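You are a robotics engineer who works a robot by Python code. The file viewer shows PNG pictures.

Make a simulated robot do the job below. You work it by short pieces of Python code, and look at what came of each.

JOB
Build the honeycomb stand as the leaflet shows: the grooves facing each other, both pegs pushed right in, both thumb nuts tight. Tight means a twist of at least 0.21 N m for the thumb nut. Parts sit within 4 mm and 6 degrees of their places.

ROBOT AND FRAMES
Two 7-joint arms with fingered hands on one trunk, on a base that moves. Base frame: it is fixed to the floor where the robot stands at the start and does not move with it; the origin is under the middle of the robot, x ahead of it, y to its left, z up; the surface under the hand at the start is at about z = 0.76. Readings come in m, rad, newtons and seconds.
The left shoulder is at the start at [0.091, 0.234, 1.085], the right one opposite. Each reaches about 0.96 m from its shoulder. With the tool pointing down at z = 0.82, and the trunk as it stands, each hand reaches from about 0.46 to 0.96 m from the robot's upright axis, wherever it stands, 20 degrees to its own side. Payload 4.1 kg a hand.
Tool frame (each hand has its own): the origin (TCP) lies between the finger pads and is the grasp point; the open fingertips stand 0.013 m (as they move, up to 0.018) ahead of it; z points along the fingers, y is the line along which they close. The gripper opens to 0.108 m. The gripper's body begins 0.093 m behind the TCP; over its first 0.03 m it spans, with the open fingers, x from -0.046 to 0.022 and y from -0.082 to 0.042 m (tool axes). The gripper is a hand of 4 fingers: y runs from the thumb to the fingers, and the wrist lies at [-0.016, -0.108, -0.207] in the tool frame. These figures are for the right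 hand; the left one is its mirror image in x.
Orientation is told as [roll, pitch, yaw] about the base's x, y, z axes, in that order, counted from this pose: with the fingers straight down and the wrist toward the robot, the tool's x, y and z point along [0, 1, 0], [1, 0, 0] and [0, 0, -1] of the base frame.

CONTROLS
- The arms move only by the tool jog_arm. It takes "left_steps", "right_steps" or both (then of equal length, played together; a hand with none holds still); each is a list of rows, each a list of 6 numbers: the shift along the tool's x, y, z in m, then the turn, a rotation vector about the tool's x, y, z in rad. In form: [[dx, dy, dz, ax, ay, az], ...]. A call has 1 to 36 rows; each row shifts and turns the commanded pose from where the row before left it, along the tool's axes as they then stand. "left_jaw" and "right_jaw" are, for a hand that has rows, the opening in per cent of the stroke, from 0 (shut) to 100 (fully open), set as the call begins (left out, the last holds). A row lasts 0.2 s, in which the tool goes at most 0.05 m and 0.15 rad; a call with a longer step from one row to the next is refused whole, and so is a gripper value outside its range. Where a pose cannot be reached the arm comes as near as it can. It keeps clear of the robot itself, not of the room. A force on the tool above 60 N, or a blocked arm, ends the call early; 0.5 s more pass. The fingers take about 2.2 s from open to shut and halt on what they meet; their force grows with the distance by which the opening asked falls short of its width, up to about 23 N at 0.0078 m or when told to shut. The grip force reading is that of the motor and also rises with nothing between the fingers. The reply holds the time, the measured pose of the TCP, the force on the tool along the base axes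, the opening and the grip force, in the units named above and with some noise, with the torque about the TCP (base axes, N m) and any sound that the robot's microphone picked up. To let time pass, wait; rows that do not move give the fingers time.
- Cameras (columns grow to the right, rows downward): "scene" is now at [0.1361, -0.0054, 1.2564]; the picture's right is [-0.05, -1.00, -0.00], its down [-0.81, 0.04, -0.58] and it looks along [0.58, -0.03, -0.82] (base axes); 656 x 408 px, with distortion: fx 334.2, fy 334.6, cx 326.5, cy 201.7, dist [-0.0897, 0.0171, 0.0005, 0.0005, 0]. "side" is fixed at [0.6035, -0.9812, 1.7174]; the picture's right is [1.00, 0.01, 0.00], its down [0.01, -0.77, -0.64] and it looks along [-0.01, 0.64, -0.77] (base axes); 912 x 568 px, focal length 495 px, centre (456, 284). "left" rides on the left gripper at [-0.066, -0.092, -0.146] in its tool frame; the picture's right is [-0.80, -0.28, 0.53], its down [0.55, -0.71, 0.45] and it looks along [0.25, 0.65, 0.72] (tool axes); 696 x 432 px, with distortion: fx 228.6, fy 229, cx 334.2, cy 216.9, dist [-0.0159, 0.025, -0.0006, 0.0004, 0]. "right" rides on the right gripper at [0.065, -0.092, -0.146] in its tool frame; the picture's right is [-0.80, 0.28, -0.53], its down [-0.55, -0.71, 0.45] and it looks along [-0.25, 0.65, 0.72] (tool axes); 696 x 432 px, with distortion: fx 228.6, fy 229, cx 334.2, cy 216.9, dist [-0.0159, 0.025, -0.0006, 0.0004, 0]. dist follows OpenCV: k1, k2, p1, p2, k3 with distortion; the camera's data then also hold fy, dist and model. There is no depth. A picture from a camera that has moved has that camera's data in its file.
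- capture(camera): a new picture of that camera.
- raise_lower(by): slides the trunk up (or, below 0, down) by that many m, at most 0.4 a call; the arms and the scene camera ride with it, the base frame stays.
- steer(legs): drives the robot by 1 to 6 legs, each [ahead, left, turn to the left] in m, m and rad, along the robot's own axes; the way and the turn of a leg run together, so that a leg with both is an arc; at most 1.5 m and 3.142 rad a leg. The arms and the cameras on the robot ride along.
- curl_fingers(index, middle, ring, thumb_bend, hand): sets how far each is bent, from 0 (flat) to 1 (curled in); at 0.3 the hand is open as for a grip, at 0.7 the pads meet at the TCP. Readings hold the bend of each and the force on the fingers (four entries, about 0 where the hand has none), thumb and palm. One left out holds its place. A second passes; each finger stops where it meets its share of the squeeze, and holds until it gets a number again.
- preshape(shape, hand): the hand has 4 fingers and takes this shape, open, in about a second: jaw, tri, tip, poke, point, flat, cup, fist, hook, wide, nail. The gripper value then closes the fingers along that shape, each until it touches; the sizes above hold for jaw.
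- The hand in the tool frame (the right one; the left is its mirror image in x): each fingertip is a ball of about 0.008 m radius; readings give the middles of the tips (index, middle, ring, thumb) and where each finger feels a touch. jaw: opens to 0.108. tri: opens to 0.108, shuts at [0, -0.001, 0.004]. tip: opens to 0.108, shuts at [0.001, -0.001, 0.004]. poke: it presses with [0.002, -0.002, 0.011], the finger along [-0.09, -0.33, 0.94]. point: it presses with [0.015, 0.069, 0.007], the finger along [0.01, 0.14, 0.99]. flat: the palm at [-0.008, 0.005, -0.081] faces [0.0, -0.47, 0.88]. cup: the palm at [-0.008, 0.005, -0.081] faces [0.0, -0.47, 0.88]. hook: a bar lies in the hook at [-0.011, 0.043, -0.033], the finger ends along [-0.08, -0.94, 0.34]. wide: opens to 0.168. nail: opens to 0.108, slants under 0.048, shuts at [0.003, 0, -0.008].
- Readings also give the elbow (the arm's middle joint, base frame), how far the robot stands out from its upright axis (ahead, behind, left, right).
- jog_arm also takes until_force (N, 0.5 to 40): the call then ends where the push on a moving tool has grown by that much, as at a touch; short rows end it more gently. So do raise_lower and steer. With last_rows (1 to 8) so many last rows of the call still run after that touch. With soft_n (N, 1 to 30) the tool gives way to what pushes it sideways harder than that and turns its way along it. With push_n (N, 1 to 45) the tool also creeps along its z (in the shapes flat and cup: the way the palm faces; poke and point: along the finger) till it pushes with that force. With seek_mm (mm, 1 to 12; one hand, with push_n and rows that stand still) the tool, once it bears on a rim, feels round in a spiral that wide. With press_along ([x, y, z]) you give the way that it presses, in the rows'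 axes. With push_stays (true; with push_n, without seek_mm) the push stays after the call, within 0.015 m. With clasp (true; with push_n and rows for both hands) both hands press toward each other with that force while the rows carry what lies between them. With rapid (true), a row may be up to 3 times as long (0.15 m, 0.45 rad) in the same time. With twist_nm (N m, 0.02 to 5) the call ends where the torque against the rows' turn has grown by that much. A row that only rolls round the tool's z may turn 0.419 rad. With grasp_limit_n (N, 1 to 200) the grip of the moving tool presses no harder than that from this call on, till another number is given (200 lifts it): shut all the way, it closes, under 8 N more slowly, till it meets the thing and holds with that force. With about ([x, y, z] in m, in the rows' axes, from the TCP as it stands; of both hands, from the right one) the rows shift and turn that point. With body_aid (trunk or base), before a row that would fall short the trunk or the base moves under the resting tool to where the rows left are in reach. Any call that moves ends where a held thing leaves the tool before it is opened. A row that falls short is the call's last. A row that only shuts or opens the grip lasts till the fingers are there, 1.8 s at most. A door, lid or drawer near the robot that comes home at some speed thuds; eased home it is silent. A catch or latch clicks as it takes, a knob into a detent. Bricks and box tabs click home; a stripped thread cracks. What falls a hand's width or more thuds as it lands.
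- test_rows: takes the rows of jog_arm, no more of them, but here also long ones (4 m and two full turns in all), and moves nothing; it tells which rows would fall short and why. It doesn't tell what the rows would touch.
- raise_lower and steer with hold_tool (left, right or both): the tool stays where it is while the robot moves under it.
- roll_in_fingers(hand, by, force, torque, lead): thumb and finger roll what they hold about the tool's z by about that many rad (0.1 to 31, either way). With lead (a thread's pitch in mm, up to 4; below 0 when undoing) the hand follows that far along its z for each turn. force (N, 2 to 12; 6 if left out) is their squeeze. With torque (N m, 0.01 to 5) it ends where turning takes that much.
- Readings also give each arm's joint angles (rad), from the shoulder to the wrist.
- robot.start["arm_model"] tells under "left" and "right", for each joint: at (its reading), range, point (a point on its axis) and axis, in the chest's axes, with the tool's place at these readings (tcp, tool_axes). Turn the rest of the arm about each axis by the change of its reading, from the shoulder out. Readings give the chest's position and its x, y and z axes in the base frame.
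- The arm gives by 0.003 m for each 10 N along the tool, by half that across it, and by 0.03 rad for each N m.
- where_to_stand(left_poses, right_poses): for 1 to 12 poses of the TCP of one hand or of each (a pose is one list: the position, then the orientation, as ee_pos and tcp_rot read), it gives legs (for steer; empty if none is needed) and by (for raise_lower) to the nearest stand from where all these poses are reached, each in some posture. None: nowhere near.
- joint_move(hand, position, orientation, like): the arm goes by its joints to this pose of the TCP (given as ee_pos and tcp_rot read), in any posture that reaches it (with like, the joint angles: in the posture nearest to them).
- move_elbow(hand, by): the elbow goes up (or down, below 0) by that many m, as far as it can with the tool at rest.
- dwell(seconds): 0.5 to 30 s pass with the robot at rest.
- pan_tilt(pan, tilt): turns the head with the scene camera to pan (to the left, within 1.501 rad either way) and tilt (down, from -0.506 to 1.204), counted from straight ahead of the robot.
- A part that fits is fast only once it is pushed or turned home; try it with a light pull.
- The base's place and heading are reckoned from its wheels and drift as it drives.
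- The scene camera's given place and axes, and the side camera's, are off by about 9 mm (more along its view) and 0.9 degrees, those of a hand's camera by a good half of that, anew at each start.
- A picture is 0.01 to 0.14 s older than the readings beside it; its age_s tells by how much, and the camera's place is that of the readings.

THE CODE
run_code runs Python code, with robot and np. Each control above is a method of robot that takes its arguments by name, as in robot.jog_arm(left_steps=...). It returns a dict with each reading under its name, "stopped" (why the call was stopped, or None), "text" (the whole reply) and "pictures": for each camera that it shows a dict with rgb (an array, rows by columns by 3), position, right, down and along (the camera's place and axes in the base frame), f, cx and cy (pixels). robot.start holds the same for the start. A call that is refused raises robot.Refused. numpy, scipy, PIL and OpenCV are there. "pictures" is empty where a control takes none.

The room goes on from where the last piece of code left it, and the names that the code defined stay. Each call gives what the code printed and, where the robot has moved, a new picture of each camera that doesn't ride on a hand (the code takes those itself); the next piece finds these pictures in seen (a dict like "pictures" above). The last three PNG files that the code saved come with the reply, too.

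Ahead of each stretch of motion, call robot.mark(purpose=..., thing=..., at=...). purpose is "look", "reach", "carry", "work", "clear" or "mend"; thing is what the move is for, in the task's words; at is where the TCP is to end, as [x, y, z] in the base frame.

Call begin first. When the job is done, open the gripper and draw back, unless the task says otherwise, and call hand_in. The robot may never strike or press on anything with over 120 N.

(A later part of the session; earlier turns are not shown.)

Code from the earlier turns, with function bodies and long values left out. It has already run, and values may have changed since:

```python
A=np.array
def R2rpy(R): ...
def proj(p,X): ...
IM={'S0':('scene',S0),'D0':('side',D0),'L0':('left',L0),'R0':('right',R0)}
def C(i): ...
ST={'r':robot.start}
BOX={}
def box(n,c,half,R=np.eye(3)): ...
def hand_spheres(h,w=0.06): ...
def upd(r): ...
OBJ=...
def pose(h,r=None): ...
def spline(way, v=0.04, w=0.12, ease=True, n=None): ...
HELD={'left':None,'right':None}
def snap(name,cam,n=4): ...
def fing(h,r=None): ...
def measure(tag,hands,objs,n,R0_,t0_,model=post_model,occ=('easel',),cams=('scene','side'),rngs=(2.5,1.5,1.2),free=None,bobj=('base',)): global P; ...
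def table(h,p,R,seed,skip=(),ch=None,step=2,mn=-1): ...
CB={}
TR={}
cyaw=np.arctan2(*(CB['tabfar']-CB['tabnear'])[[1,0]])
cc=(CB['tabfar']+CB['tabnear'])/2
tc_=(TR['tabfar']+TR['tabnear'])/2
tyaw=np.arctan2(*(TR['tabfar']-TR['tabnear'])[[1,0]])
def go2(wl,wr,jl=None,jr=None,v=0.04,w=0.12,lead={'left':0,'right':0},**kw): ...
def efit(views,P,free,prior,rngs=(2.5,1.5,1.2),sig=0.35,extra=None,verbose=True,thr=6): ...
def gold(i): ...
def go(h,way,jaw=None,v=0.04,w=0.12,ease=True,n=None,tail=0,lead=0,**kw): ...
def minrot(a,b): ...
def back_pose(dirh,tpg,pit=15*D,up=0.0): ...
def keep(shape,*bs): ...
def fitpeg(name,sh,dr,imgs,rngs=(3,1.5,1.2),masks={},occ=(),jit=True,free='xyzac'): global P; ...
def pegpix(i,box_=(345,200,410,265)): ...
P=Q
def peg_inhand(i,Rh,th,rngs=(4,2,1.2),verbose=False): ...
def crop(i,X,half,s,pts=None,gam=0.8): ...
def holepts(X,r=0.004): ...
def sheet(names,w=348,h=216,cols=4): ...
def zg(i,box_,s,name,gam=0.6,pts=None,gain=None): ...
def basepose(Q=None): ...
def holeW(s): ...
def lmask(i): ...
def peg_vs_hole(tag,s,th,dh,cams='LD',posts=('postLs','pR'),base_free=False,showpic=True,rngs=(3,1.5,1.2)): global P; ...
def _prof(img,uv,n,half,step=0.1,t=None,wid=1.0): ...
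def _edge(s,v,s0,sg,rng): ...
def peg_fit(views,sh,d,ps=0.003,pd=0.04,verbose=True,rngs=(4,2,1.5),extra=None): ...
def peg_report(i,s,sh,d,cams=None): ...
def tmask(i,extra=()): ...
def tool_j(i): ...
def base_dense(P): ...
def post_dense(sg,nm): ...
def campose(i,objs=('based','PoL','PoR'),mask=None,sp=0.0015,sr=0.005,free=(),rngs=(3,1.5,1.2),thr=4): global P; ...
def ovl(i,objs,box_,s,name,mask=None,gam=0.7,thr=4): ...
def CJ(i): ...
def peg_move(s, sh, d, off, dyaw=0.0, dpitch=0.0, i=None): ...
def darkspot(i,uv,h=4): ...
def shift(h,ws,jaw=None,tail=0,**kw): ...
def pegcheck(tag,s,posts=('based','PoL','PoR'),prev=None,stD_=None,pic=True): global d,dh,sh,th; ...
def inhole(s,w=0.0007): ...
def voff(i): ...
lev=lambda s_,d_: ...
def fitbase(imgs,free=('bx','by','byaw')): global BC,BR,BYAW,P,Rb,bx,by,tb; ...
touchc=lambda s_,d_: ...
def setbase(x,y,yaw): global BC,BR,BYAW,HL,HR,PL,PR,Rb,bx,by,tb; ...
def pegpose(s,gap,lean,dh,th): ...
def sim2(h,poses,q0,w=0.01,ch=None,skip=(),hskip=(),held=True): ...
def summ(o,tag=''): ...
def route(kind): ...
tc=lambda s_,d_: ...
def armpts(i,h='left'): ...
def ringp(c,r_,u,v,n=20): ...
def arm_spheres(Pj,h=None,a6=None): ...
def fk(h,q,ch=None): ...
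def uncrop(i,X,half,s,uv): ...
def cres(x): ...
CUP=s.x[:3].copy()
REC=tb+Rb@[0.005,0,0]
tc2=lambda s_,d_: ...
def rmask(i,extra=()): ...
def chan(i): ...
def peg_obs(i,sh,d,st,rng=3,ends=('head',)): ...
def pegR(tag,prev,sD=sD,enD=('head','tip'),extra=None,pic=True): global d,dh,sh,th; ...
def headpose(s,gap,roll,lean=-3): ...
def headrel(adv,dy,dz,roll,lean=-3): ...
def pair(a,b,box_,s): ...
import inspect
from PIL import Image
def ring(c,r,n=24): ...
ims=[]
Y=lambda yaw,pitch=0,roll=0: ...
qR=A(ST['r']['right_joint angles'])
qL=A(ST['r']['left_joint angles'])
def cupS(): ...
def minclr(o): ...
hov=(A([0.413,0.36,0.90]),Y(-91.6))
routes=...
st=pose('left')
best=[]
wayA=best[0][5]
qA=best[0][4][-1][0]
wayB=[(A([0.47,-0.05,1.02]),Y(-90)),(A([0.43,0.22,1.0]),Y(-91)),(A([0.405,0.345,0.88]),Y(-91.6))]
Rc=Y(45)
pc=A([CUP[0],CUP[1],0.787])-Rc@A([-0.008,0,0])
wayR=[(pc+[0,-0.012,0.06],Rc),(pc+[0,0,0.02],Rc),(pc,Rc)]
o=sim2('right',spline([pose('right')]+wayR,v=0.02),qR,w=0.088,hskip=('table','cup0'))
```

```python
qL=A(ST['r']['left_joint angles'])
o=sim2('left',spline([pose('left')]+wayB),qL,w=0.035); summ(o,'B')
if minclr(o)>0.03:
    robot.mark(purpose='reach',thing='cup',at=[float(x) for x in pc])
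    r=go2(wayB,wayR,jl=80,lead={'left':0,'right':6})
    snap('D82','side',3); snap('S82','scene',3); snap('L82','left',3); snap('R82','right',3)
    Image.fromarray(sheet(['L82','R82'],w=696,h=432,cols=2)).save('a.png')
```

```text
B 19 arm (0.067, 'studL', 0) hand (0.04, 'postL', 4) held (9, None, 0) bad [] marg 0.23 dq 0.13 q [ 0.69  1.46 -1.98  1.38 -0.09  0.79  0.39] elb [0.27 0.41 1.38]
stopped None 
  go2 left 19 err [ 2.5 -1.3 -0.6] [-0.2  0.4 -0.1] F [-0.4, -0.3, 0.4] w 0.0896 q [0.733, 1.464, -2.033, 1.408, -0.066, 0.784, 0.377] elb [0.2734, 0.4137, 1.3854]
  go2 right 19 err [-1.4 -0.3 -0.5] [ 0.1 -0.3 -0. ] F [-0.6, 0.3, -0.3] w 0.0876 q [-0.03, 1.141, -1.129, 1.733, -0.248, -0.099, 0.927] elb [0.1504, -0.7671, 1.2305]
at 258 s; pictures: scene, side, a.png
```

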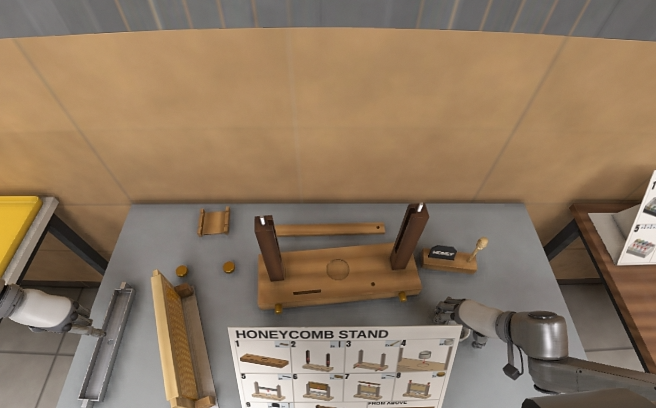

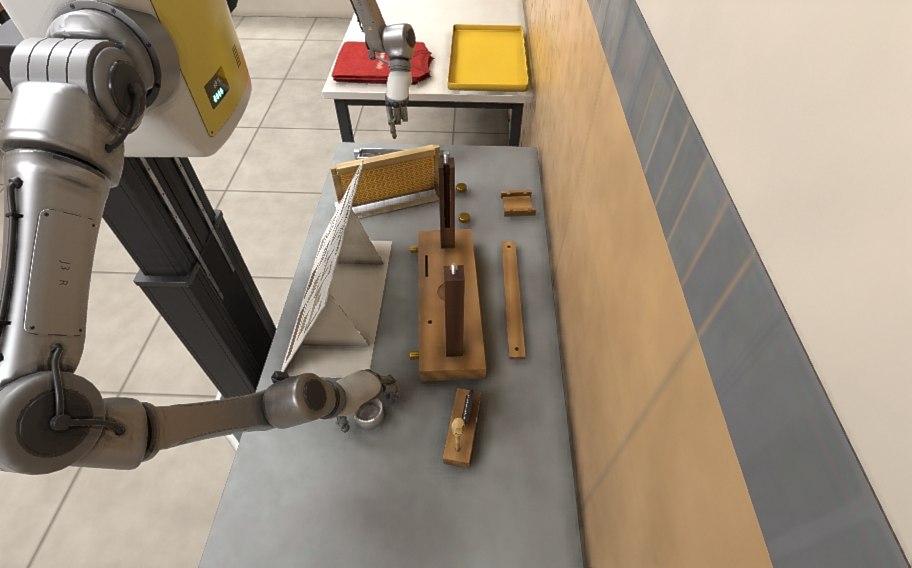

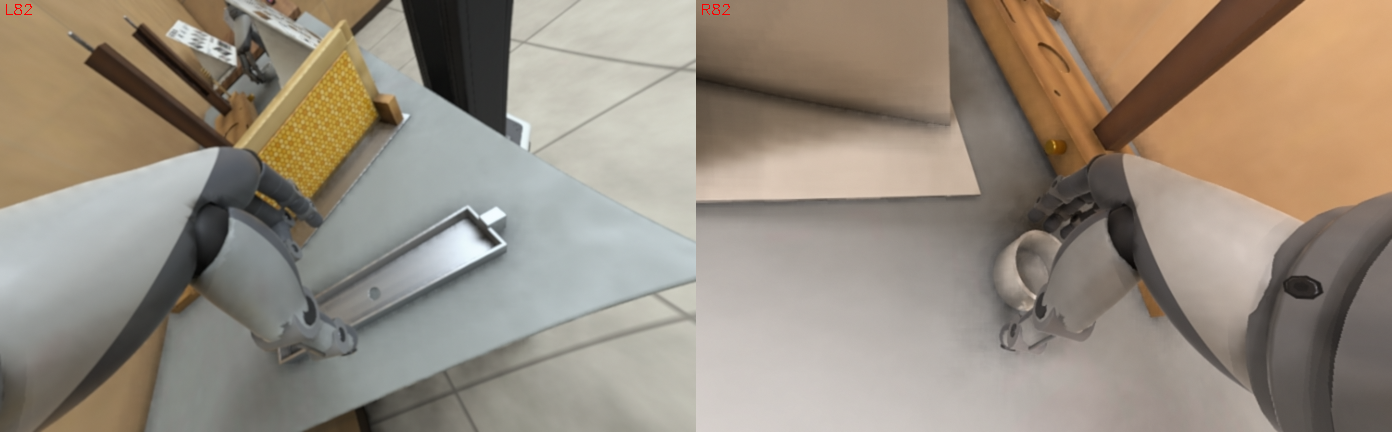

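```python
pts=np.r_[ring([CUP[0],CUP[1],0.795],0.030,36),ring([CUP[0],CUP[1],0.759],0.030,36)]
p,R=pose('right'); tips=A(ST['r']['right_fingertips'])@R.T+p
zg('R82',(270,170,420,370),4,'a.png',gam=1.0,pts=np.r_[proj(C('R82'),pts),proj(C('R82'),tips)])
print(R.T@(A([CUP[0],CUP[1],0.795])-p))
```

```text
[-0.0088  0.0012 -0.0085]
at 258 s; pictures: a.png
```

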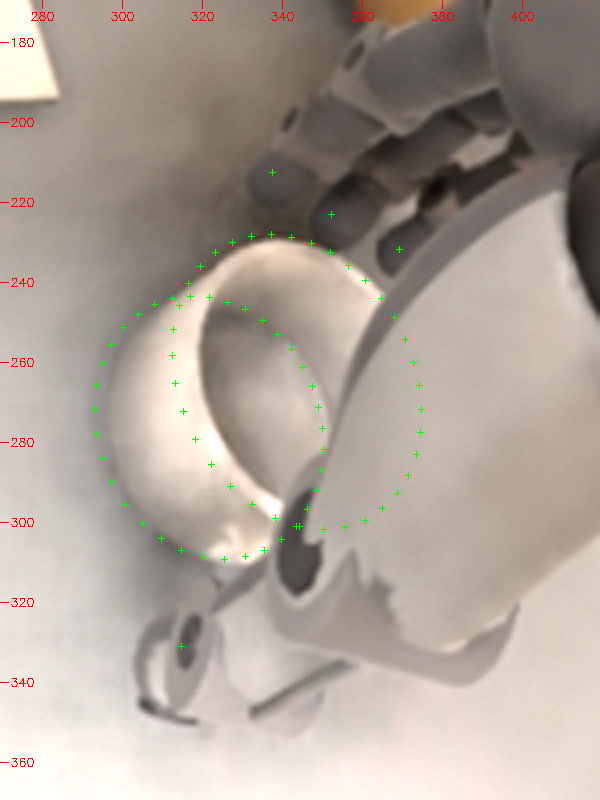

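```python
robot.mark(purpose='reach',thing='cup',at=[float(x) for x in pose('right')[0]])
r=upd(robot.jog_arm(right_steps=[[-0.002,0.001,0,0,0,0],[0]*6,[0]*6,[0]*6,[0]*6],right_jaw=0,grasp_limit_n=8))
print(r['stopped'],r['time']); fing('right')
snap('R83','right',3)
p,R=pose('right'); tips=A(ST['r']['right_fingertips'])@R.T+p
zg('R83',(270,170,420,370),4,'a.png',gam=1.0,pts=np.r_[proj(C('R83'),pts),proj(C('R83'),tips)])
```

```text
None 259.9
   tips [[0.009, 0.0347, 0.0041], [-0.0106, 0.0358, 0.0039], [-0.0269, 0.0335, 0.0004], [-0.0032, -0.0363, 0.0027]] 
   touch [None, [-0.0083, 0.0284, 0.0041], None, [-0.0055, -0.0278, 0.0036]] ff [0.0, 0.7, 0.0, 0.0, 1.1, 0.0] w 0.0559 g 0.0 F [0.07, 0.06, -0.03] T [-0.01, 0.0, 0.01]
at 260 s; pictures: scene, side, a.png
```

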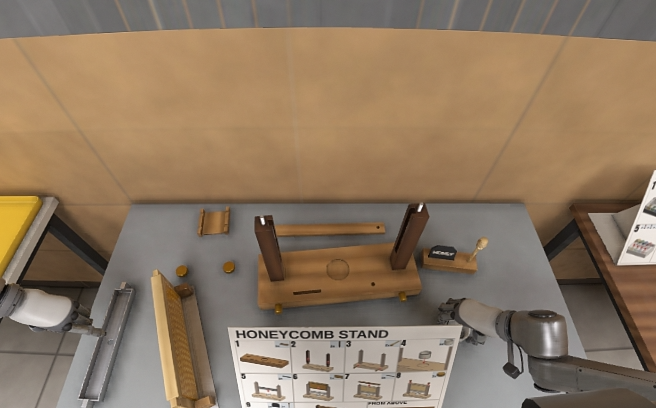

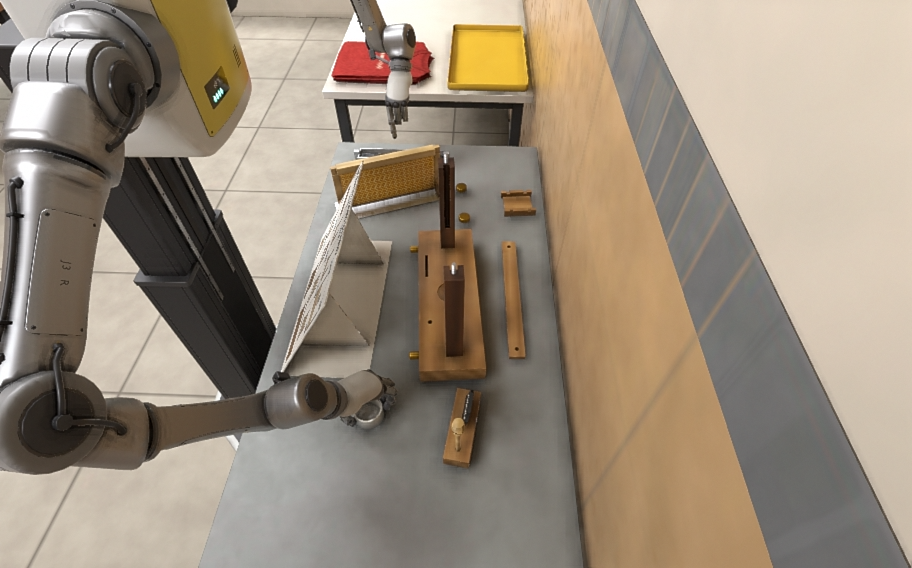

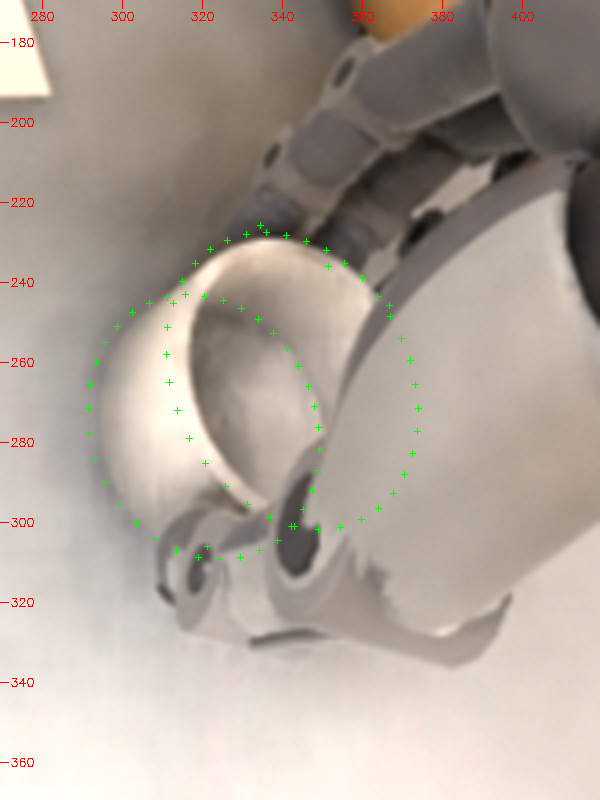

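```python
r=upd(robot.jog_arm(right_steps=[[0]*6]*3))
print(r['stopped'],r['time']); fing('right')
```

```text
None 261.0
   tips [[0.0087, 0.0297, 0.0052], [-0.0101, 0.0337, 0.0041], [-0.0288, 0.0284, -0.0003], [-0.0032, -0.035, 0.0032]] 
   touch [[0.0072, 0.0246, 0.005], [-0.0086, 0.0286, 0.0042], [-0.024, 0.0232, 0.0], [-0.0043, -0.029, 0.003]] ff [4.4, 2.5, 1.2, 0.1, 7.3, 0.0] w 0.0495 g 8.7 F [0.09, 0.14, 0.26] T [0.0, 0.01, 0.0]
at 261 s; pictures: scene, side
```

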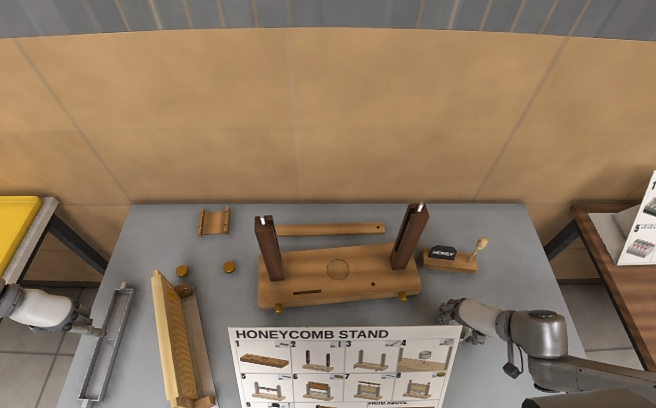

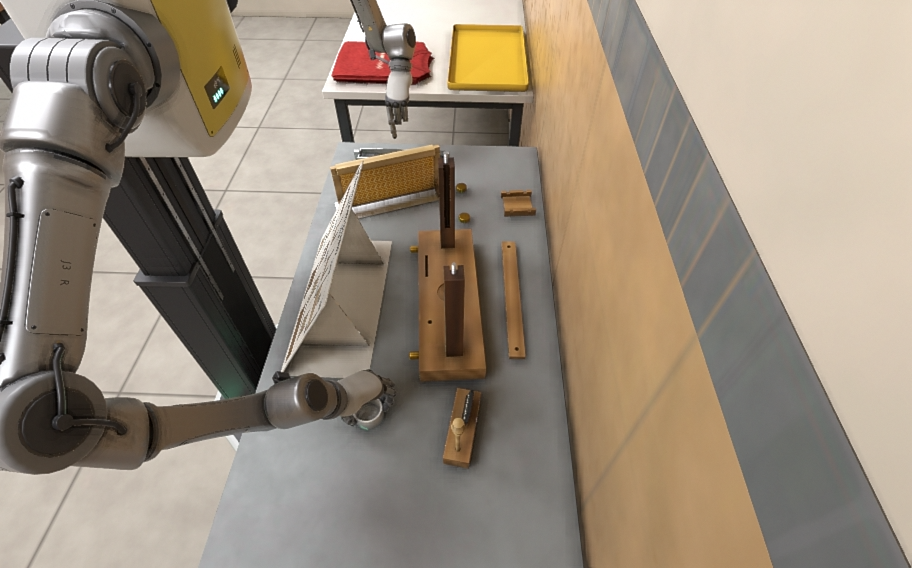

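```python
from scipy.optimize import least_squares
T=A([t for t in ST['r']['right_touch'] if t is not None])
s=least_squares(lambda x:np.hypot(T[:,0]-x[0],T[:,1]-x[1])-x[2],[0,0,0.03]); print(s.x,s.fun)
cupT=A([s.x[0],s.x[1],0]); p0,R0=pose('right'); zgrip=p0[2]-0.759; print('grip height',zgrip)
HELD['right']=cupS()+[cupT[0],cupT[1],0,0]
Rp=Y(42); pp=A([REC[0],REC[1],0.811+zgrip+0.018])-Rp@cupT
zz=0.94
way=[(p0+[0,0,0.04],R0),(A([0.443,-0.503,zz-0.03]),Y(47)),(A([0.465,-0.41,zz]),Y(52)),(A([0.495,-0.30,zz]),Y(44)),(A([0.56,-0.25,zz-0.025]),Rp),(pp+[0,0,0.02],Rp),(pp,Rp)]
qR=A(ST['r']['right_joint angles'])
o=sim2('right',spline([(p0,R0)]+way,v=0.03),qR,w=0.055,hskip=('cup0','table','base','efoot')); summ(o)
o2=sim2('right',[(pp-[0,0,0.028],Rp)],o[-1][0],w=0.075,hskip=('cup0','table','base','efoot')); summ(o2)
if minclr(o)>0.025:
    robot.mark(purpose='carry',thing='cup',at=[float(x) for x in pp-[0,0,0.025]])
    r=go('right',way,v=0.03); fing('right')
    snap('R84','right',4); snap('D84','side',3); snap('S84','scene',3)
    p,R=pose('right'); cb=p+R@(cupT+[0,0,zgrip]); 
    pts=np.r_[ring(cb,0.0288,36),ring(REC,0.031,36)]
    zg('R84',(240,170,420,370),4,'a.png',gam=1.0,pts=proj(C('R84'),pts))
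```

```text
[-0.0073 -0.0003  0.0289] [-0.      0.0001 -0.      0.    ]
grip height 0.027900000000000036
 19 arm (0.042, 'easel', 18) hand (0.041, 'easel', 7) held (0.064, 'postR', 9) bad [] marg 0.26 dq 0.10 q [ 0.65  0.69 -1.51  1.8   0.13 -0.75  1.03] elb [ 0.38 -0.62  1.18]
 1 arm (0.03, 'easel', 0) hand (0.053, 'postR', 0) held (0.111, 'bar0', 0) bad [] marg 0.80 dq 0.00 q [ 0.61  0.65 -1.51  1.71  0.1  -0.69  1.03] elb [ 0.37 -0.61  1.16]
  go right 19 rows; stopped None err [-0.3  1.4 -1. ] [-0.2  0.2 -0.1] F [-0.3, 0.3, -0.6] w 0.0495 q [0.634, 0.681, -1.496, 1.806, 0.124, -0.764, 1.021] elb [0.378, -0.6253, 1.1725]  clr (0.039, 'easel')
   tips [[0.0102, 0.0297, 0.0046], [-0.0103, 0.0347, 0.004], [-0.0288, 0.0284, -0.0003], [-0.0032, -0.035, 0.0032]] 
   touch [[0.007, 0.0249, 0.0058], [-0.0081, 0.0282, 0.0036], [-0.0237, 0.0238, 0.0003], [-0.0036, -0.027, 0.0029]] ff [4.7, 1.9, 1.0, 0.2, 6.9, 0.1] w 0.0495 g 7.8 F [-0.3, 0.3, -0.6] T [0.01, 0.0, 0.03]
at 265 s; pictures: scene, side, a.png
```

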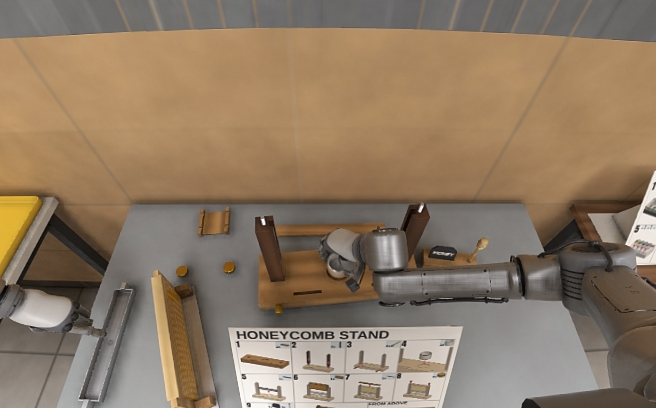

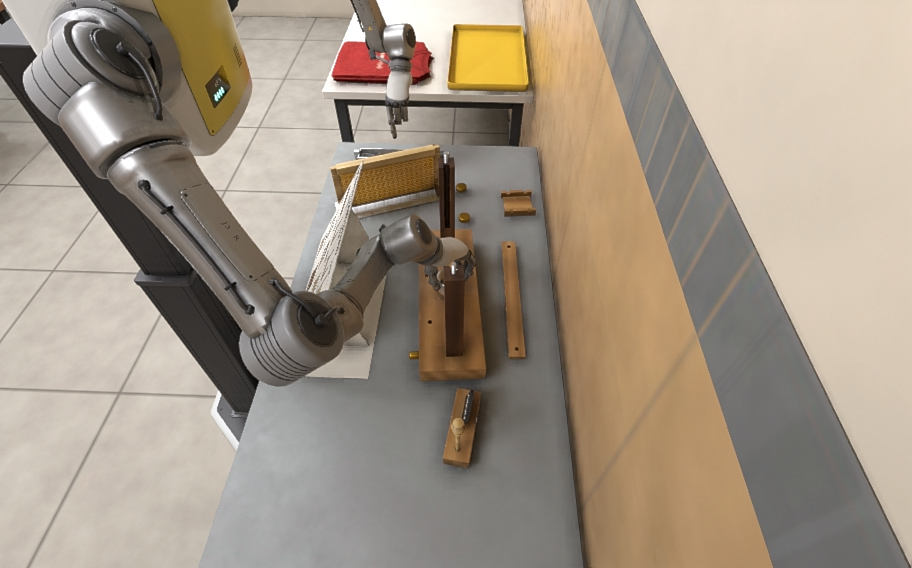

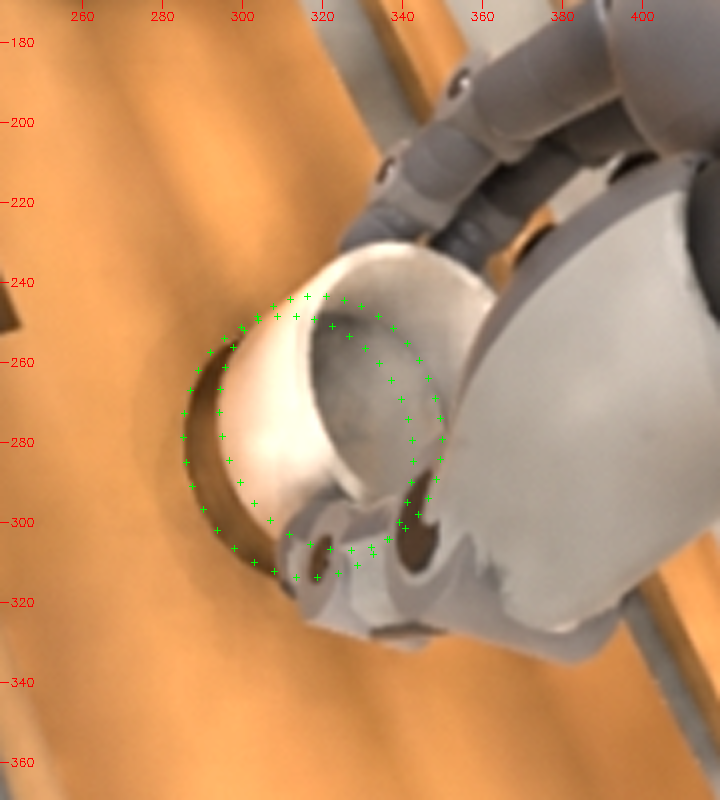

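```python
p,R=pose('right'); cb=p+R@(cupT+[0,0,zgrip]); e=REC-cb; print(e)
robot.mark(purpose='carry',thing='cup',at=[float(x) for x in p+[e[0],e[1],-0.025]])
r=shift('right',[[e[0]*0.4,e[1]*0.4,-0.005]]*2+[[0,0,-0.004]]*2+[[0,0,-0.003]]*5,until_force=3)
p,R=pose('right'); cb=p+R@(cupT+[0,0,zgrip]); print('cup bottom',cb); fing('right')
snap('R85','right',4)
pts=np.r_[ring(cb,0.0288,36),ring(REC,0.031,36)]
zg('R85',(240,170,420,370),4,'a.png',gam=1.0,pts=proj(C('R85'),pts))
```

```text
[ 0.0004 -0.0013 -0.0171]
  shift right moved [ -0.2  -1.2 -22.7] stopped stopped in row 7 (right hand): the force on the tool changed by as much as was asked; the commanded pose now lies on the row's line, as far along as the tool got F [-0.4, 0.6, 0.7] T [0.0, -0.04, 0.02] w 0.0498 
cup bottom [ 0.5796 -0.2499  0.8053]
   tips [[0.0102, 0.0297, 0.0046], [-0.0088, 0.0346, 0.0044], [-0.0288, 0.0284, -0.0003], [-0.0026, -0.0354, 0.0017]] 
   touch [[0.0071, 0.0247, 0.0046], [-0.0083, 0.0286, 0.0043], [-0.0242, 0.0229, 0.0], [-0.0043, -0.0297, 0.0025]] ff [4.4, 1.9, 0.8, 0.0, 7.0, 0.0] w 0.0498 g 8.2 F [-0.4, 0.6, 0.7] T [0.0, -0.04, 0.02]
at 267 s; pictures: scene, side, a.png
```

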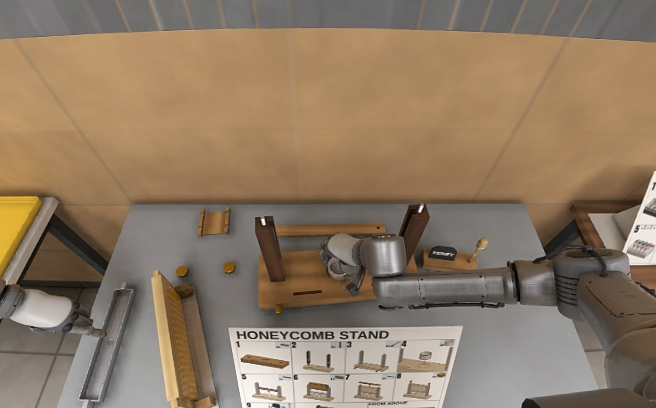

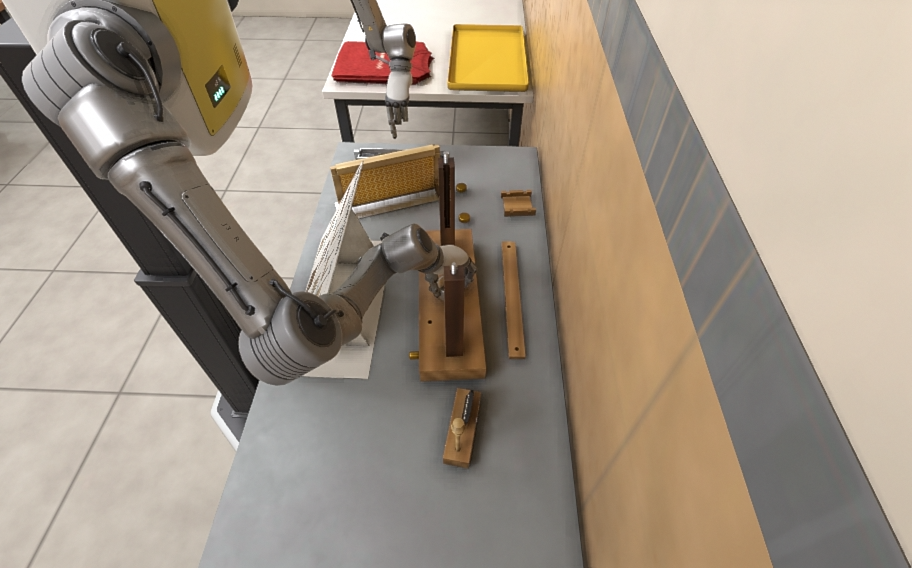

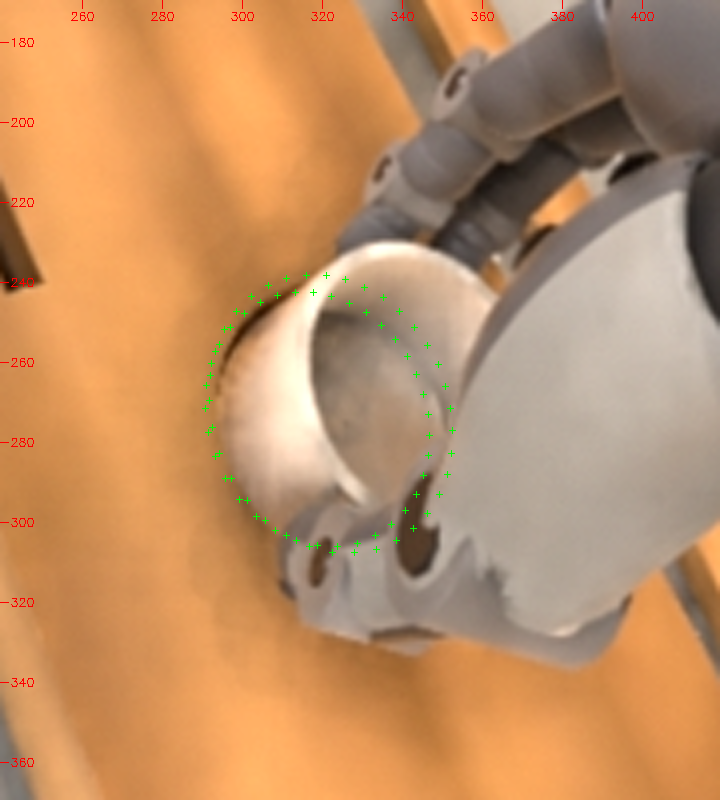

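```python
HELD['right']=None
BOX.pop('cup0'); box('cup',[REC[0],REC[1],0.823],[0.029,0.029,0.018])
qR=A(ST['r']['right_joint angles'])
print(P.get('bar'), OBJ['bar'].keys() if isinstance(OBJ['bar'],dict) else type(OBJ['bar']))
BARc=A([0.732,-0.221,0.7725])
for yaw in (0,):
  for roll in (0,-10,10):
    print('roll',roll)
    Rb_=Y(yaw,0,roll); out=table('right',BARc,Rb_,qR,step=1,mn=0.0)
```

```text
None <class 'function'>
roll 0
     [ 1.23  0.13 -2.53  1.03  0.42 -0.57  2.53] [ 0.51 -0.39  1.26] (0.026, 'postR')
     [ 1.19  0.16 -2.43  1.03  0.41 -0.6   2.42] [ 0.51 -0.4   1.25] (0.02, 'postR')
     [ 1.14  0.19 -2.32  1.03  0.39 -0.64  2.32] [ 0.5  -0.42  1.24] (0.013, 'postR')
     [ 1.1   0.22 -2.22  1.03  0.37 -0.67  2.22] [ 0.5  -0.43  1.23] (0.008, 'postR')
     [ 1.05  0.24 -2.11  1.02  0.34 -0.7   2.12] [ 0.49 -0.44  1.22] (0.005, 'postR')
     [ 0.99  0.25 -2.    1.02  0.31 -0.72  2.03] [ 0.48 -0.45  1.2 ] (0.004, 'postR')
     [ 0.94  0.26 -1.89  1.01  0.28 -0.75  1.93] [ 0.47 -0.45  1.19] (0.006, 'postR')
     [ 0.89  0.26 -1.78  1.    0.24 -0.77  1.84] [ 0.46 -0.46  1.18] (0.011, 'postR')
     [ 0.83  0.26 -1.67  0.99  0.2  -0.78  1.75] [ 0.44 -0.46  1.16] (0.019, 'postR')
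     [ 0.78  0.25 -1.56  0.98  0.16 -0.8   1.66] [ 0.43 -0.46  1.15] (0.028, 'postR')
     [ 0.73  0.23 -1.45  0.97  0.11 -0.81  1.57] [ 0.42 -0.45  1.14] (0.037, 'postR')
     [ 0.68  0.21 -1.34  0.96  0.06 -0.82  1.48] [ 0.41 -0.45  1.13] (0.034, 'easel')
     [ 0.63  0.18 -1.23  0.94  0.01 -0.82  1.4 ] [ 0.39 -0.44  1.12] (0.02, 'easel')
     [ 0.59  0.14 -1.12  0.93 -0.04 -0.82  1.31] [ 0.38 -0.43  1.11] (0.008, 'easel')
roll -10
     [ 1.22  0.05 -2.51  1.    0.68 -0.7   2.23] [ 0.5  -0.36  1.26] (0.052, 'postL')
     [ 1.18  0.09 -2.4   1.    0.63 -0.75  2.14] [ 0.5  -0.38  1.25] (0.053, 'postR')
     [ 1.13  0.12 -2.29  0.99  0.58 -0.79  2.06] [ 0.5  -0.39  1.23] (0.044, 'postR')
     [ 1.09  0.14 -2.18  0.98  0.53 -0.82  1.98] [ 0.49 -0.4   1.22] (0.037, 'postR')
     [ 1.03  0.16 -2.07  0.97  0.47 -0.86  1.9 ] [ 0.48 -0.41  1.21] (0.032, 'postR')
     [ 0.98  0.17 -1.96  0.95  0.41 -0.88  1.82] [ 0.47 -0.42  1.2 ] (0.028, 'postR')
     [ 0.93  0.17 -1.85  0.94  0.35 -0.91  1.75] [ 0.46 -0.42  1.18] (0.028, 'postR')
     [ 0.88  0.17 -1.74  0.92  0.29 -0.93  1.67] [ 0.45 -0.42  1.17] (0.031, 'postR')
     [ 0.83  0.16 -1.63  0.91  0.22 -0.94  1.59] [ 0.44 -0.42  1.16] (0.036, 'postR')
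     [ 0.78  0.15 -1.52  0.89  0.15 -0.95  1.52] [ 0.43 -0.42  1.14] (0.045, 'postR')
     [ 0.73  0.13 -1.41  0.87  0.08 -0.95  1.44] [ 0.41 -0.42  1.13] (0.044, 'easel')
     [ 0.68  0.11 -1.3   0.85  0.01 -0.95  1.37] [ 0.4  -0.41  1.12] (0.03, 'easel')
     [ 0.64  0.08 -1.19  0.83 -0.06 -0.94  1.3 ] [ 0.39 -0.4   1.11] (0.018, 'easel')
     [ 0.61  0.04 -1.08  0.81 -0.14 -0.93  1.23] [ 0.38 -0.39  1.11] (0.009, 'easel')
     [ 0.57  0.   -0.97  0.79 -0.21 -0.92  1.17] [ 0.37 -0.38  1.1 ] (0.002, 'easel')
roll 10
     [ 0.82  0.32 -1.69  1.01  0.12 -0.6   1.93] [ 0.44 -0.48  1.17] (0.004, 'postR')
     [ 0.77  0.32 -1.59  1.01  0.11 -0.61  1.82] [ 0.43 -0.48  1.15] (0.012, 'postR')
     [ 0.72  0.3  -1.48  1.    0.09 -0.63  1.72] [ 0.42 -0.48  1.14] (0.019, 'postR')
     [ 0.68  0.28 -1.37  1.    0.08 -0.64  1.61] [ 0.41 -0.48  1.13] (0.027, 'postR')
     [ 0.63  0.26 -1.26  0.99  0.06 -0.65  1.51] [ 0.39 -0.47  1.12] (0.025, 'easel')
     [ 0.59  0.22 -1.16  0.98  0.03 -0.66  1.41] [ 0.38 -0.46  1.11] (0.011, 'easel')
at 267 s; pictures: none, as the robot has not moved
```

```python
st=pose('right')
for yb in (-0.221,):
  for roll in (0,-4):
    for zz in (0.89,0.92):
      Rb_=Y(0,0,roll)
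      way=[(st[0]+[0,0,0.03],st[1]),(A([0.60,-0.245,zz]),Y(34)),(A([0.67,-0.228,zz]),Y(14,0,roll/2)),(A([0.722,yb,0.85]),Y(2,0,roll)),(A([0.732,yb,0.80]),Rb_),(A([0.732,yb,0.7725]),Rb_)]
      o=sim2('right',spline([st]+way,v=0.02),qR,w=0.07,hskip=('cup','table','bar0')); summ(o,f'{roll} {zz}')
for x in o: print(np.round(x[0],2),x[1],x[2],x[3],np.round(x[5],2))
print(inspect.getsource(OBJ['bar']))
print({k:np.round(v,4) for k,v in P.items() if not k.startswith('j')})
```

```text
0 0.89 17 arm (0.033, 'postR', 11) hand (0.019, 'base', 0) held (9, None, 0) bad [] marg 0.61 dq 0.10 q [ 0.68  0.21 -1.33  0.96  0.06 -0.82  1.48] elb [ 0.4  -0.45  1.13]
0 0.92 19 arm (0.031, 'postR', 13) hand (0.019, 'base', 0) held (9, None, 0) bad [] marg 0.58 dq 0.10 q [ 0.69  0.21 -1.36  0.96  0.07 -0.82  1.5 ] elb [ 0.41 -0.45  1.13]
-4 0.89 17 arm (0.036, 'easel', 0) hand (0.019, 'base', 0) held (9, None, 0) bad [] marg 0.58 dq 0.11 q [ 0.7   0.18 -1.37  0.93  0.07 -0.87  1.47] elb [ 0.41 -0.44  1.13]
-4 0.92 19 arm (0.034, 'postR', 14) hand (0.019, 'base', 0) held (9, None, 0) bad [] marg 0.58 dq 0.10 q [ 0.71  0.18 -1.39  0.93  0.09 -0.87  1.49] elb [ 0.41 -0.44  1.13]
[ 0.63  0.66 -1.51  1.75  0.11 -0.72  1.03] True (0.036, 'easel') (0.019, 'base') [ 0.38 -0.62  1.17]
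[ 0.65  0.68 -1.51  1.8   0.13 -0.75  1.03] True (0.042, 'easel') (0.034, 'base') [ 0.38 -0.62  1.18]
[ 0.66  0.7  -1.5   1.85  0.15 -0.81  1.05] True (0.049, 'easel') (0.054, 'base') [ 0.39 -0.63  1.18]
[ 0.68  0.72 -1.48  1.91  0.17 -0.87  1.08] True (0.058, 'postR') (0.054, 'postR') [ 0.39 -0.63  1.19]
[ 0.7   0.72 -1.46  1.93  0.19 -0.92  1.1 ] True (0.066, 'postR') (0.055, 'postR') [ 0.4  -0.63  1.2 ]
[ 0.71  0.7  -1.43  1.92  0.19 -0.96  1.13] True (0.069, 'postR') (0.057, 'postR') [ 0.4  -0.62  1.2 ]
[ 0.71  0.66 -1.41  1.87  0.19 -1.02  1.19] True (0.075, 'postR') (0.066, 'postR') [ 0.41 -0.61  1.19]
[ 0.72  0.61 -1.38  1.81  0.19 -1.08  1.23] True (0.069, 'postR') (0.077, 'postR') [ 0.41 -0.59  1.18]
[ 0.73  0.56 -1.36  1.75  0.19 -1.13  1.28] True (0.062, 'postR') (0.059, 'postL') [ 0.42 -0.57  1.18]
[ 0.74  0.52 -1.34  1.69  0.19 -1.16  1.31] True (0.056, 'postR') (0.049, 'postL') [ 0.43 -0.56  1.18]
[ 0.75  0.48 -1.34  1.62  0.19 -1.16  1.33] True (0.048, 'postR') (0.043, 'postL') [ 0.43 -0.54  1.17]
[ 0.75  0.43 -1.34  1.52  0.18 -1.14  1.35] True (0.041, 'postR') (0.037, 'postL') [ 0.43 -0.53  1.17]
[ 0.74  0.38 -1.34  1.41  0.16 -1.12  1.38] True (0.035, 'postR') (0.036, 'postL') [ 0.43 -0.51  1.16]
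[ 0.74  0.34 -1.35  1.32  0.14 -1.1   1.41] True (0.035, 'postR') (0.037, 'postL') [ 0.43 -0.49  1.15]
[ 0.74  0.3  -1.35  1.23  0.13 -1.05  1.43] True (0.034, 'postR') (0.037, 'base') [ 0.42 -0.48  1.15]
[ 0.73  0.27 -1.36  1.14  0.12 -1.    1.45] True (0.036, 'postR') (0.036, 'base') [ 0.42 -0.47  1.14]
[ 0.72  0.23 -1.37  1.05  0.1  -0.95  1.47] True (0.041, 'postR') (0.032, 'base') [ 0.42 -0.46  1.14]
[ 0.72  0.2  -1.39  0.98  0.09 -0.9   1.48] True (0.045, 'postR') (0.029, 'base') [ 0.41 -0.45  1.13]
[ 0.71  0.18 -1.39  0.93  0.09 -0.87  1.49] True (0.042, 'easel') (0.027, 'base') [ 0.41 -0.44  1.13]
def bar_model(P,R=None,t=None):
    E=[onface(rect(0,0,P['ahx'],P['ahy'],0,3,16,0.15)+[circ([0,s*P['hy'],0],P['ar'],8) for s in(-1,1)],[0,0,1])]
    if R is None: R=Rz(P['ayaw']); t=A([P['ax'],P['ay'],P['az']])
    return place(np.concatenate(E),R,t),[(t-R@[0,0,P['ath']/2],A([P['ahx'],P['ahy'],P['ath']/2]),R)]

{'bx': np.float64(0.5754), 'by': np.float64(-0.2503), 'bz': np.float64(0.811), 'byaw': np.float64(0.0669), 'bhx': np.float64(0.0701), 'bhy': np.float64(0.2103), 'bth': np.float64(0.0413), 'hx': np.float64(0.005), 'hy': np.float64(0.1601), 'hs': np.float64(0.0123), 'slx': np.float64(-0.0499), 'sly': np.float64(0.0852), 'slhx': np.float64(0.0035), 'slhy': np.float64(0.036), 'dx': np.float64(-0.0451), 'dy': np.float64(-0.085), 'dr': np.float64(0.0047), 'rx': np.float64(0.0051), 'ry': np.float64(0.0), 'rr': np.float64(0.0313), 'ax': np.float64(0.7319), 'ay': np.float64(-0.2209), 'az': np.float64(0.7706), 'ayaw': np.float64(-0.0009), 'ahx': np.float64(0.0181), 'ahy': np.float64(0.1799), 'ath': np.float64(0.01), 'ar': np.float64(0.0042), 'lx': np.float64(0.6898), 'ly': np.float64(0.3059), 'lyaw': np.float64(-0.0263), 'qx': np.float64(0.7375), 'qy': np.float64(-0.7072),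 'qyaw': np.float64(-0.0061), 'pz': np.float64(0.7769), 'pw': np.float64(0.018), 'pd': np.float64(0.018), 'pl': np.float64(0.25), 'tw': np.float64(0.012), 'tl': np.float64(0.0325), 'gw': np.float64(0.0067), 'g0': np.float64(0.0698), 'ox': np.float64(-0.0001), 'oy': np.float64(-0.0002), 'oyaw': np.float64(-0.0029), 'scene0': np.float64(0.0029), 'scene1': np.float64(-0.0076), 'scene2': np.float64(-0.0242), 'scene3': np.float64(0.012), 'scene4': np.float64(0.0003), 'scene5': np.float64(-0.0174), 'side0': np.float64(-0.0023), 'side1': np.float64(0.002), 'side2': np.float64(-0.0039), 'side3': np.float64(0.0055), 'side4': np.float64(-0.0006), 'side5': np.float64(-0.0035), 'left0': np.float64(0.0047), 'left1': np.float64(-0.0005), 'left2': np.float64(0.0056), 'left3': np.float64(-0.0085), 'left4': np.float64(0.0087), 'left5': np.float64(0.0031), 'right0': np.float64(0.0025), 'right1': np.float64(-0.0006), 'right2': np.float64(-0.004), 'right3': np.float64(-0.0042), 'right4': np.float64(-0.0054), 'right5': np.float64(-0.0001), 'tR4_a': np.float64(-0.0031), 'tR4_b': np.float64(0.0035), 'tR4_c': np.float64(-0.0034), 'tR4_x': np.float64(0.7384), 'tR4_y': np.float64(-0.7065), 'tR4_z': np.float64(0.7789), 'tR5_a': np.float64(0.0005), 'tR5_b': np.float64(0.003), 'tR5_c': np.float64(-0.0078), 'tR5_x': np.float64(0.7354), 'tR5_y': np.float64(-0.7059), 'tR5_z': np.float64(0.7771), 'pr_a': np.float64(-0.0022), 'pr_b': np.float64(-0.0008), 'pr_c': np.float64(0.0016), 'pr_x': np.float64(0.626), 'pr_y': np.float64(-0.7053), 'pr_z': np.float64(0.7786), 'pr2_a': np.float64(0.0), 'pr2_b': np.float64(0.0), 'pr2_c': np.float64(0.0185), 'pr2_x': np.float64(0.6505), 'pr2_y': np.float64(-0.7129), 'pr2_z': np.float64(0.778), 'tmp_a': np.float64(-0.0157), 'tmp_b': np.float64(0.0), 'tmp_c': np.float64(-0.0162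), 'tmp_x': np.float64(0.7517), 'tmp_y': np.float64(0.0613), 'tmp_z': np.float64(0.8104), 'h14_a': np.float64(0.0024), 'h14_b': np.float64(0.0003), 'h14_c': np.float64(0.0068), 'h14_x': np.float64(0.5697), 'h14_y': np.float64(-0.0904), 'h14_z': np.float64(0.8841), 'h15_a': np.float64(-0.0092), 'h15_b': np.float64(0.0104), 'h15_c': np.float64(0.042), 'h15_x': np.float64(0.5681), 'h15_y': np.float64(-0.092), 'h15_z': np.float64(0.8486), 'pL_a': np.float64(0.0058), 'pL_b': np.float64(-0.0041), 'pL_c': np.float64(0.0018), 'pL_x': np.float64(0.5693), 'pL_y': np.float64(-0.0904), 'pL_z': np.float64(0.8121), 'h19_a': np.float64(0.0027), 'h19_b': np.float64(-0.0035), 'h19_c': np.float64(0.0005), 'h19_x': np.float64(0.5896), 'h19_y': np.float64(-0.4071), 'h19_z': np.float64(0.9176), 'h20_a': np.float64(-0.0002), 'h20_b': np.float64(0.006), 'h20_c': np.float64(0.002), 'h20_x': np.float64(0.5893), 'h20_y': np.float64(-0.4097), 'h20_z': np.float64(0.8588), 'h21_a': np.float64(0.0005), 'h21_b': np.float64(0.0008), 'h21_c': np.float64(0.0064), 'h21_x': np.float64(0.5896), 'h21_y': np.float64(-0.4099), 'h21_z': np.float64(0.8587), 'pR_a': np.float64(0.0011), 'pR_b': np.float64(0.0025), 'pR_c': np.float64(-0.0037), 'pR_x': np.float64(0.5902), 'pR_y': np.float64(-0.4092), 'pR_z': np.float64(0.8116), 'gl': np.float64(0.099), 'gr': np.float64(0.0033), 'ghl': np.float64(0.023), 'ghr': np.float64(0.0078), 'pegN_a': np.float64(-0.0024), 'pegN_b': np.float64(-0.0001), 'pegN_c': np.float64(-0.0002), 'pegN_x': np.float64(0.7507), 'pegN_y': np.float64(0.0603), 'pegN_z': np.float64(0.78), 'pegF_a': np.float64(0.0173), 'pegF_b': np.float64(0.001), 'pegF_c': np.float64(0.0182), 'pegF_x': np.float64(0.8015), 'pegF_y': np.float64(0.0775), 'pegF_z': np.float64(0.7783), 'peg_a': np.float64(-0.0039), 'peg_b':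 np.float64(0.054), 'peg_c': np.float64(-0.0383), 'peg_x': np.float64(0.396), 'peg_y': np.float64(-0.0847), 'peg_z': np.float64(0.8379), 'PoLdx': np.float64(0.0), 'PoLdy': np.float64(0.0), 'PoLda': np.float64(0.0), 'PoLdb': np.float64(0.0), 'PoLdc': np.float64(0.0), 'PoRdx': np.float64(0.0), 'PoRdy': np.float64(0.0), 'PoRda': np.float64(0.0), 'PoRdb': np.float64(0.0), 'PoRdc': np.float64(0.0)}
at 267 s; pictures: none, as the robot has not moved
```

```python
st=pose('right')
robot.mark(purpose='clear',thing='cup',at=[float(x) for x in st[0]+[0,0,0.04]])
r=go('right',[(st[0]+[0,0,0.04],st[1])],jaw=70,v=0.02,lead=3)
snap('R86','right',3)
way=[(A([0.605,-0.243,0.893]),Y(34)),(A([0.67,-0.228,0.89]),Y(14)),(A([0.722,-0.221,0.85]),Y(2)),(A([0.732,-0.221,0.81]),Y(0))]
o=sim2('right',spline([pose('right')]+way),ST['r']['right_joint angles'],w=0.06,hskip=('table',)); summ(o)
Image.fromarray(IM['R86'][1]['rgb']).save('b.png')
```

```text
go right 8 rows; stopped None err [ 1.  -0.8  0.9] [0. 0. 0.] F [0.5, 0.1, -0.4] w 0.0754 q [0.658, 0.707, -1.496, 1.861, 0.147, -0.794, 1.025] elb [0.384, -0.6349, 1.1844]  clr (0.047, 'easel')
 9 arm (0.034, 'postR', 6) hand (0.031, 'cup', 0) held (9, None, 0) bad [] marg 0.66 dq 0.19 q [ 0.69  0.27 -1.3   1.13  0.1  -0.93  1.44] elb [ 0.41 -0.47  1.13]
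at 270 s; pictures: scene, side, b.png
```

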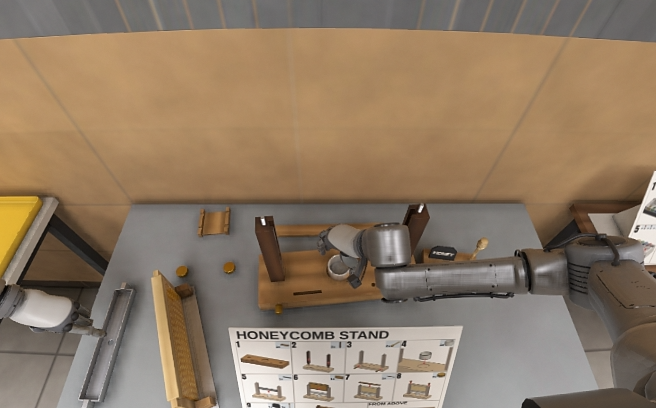

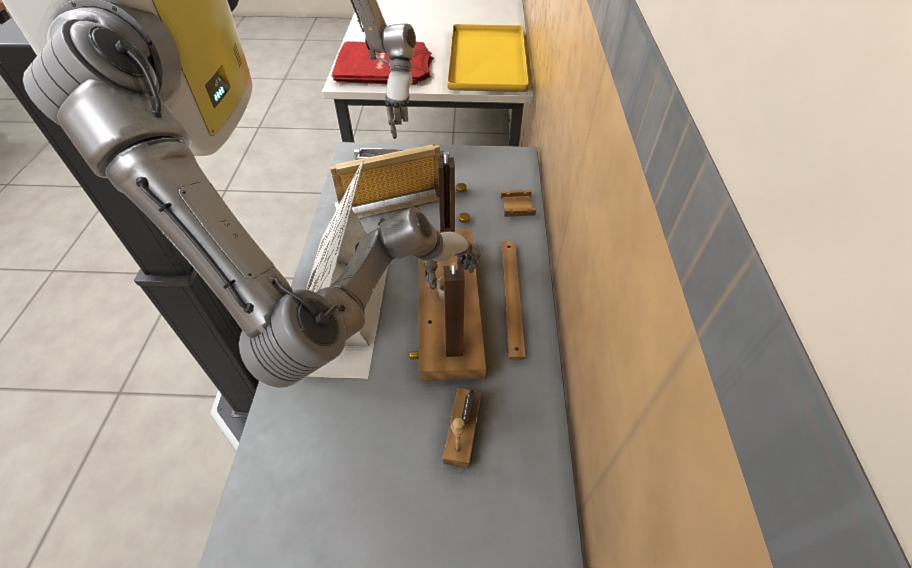

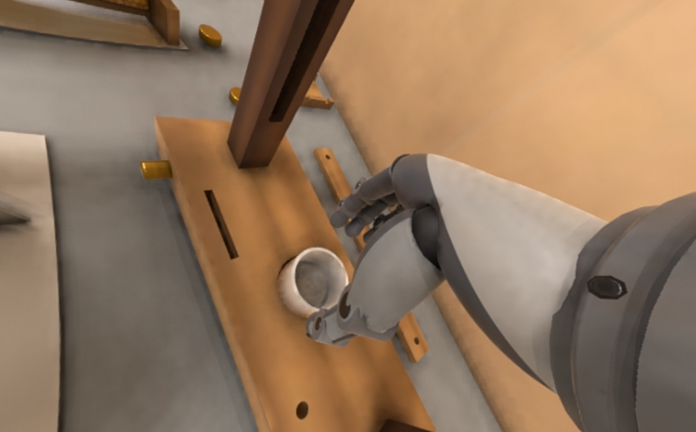

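```python
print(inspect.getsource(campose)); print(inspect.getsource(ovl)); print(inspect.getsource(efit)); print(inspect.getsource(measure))
def boxpts(c,h,R=np.eye(3)):
    return A([A(c)+R@(A(h)*[a,b,d]) for a in(-1,1) for b in(-1,1) for d in(-1,1)])
cp=boxpts([0.7319,-0.2209,0.759+0.006],[0.018,0.18,0.006])
ims=[]
for b in ((385,315,445,375),(300,135,360,195)):
    zg('R86',b,12,'a.png',gam=1.0,pts=proj(C('R86'),cp)); ims.append(np.array(Image.open('a.png')))
Image.fromarray(np.hstack(ims)).save('a.png')
```

```text
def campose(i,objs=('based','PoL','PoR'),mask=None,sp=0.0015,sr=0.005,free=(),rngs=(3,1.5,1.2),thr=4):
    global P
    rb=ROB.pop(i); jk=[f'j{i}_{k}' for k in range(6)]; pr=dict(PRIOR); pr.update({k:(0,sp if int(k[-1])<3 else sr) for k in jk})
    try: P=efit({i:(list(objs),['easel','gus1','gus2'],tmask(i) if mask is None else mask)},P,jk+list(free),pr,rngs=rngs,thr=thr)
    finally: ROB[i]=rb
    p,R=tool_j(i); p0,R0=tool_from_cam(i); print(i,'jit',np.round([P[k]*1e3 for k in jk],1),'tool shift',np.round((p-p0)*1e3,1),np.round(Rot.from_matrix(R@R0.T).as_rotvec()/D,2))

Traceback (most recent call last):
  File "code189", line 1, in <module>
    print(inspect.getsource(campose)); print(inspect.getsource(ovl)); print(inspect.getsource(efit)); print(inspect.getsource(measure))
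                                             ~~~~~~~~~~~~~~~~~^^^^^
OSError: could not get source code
at 270 s; pictures: none, as the robot has not moved
```

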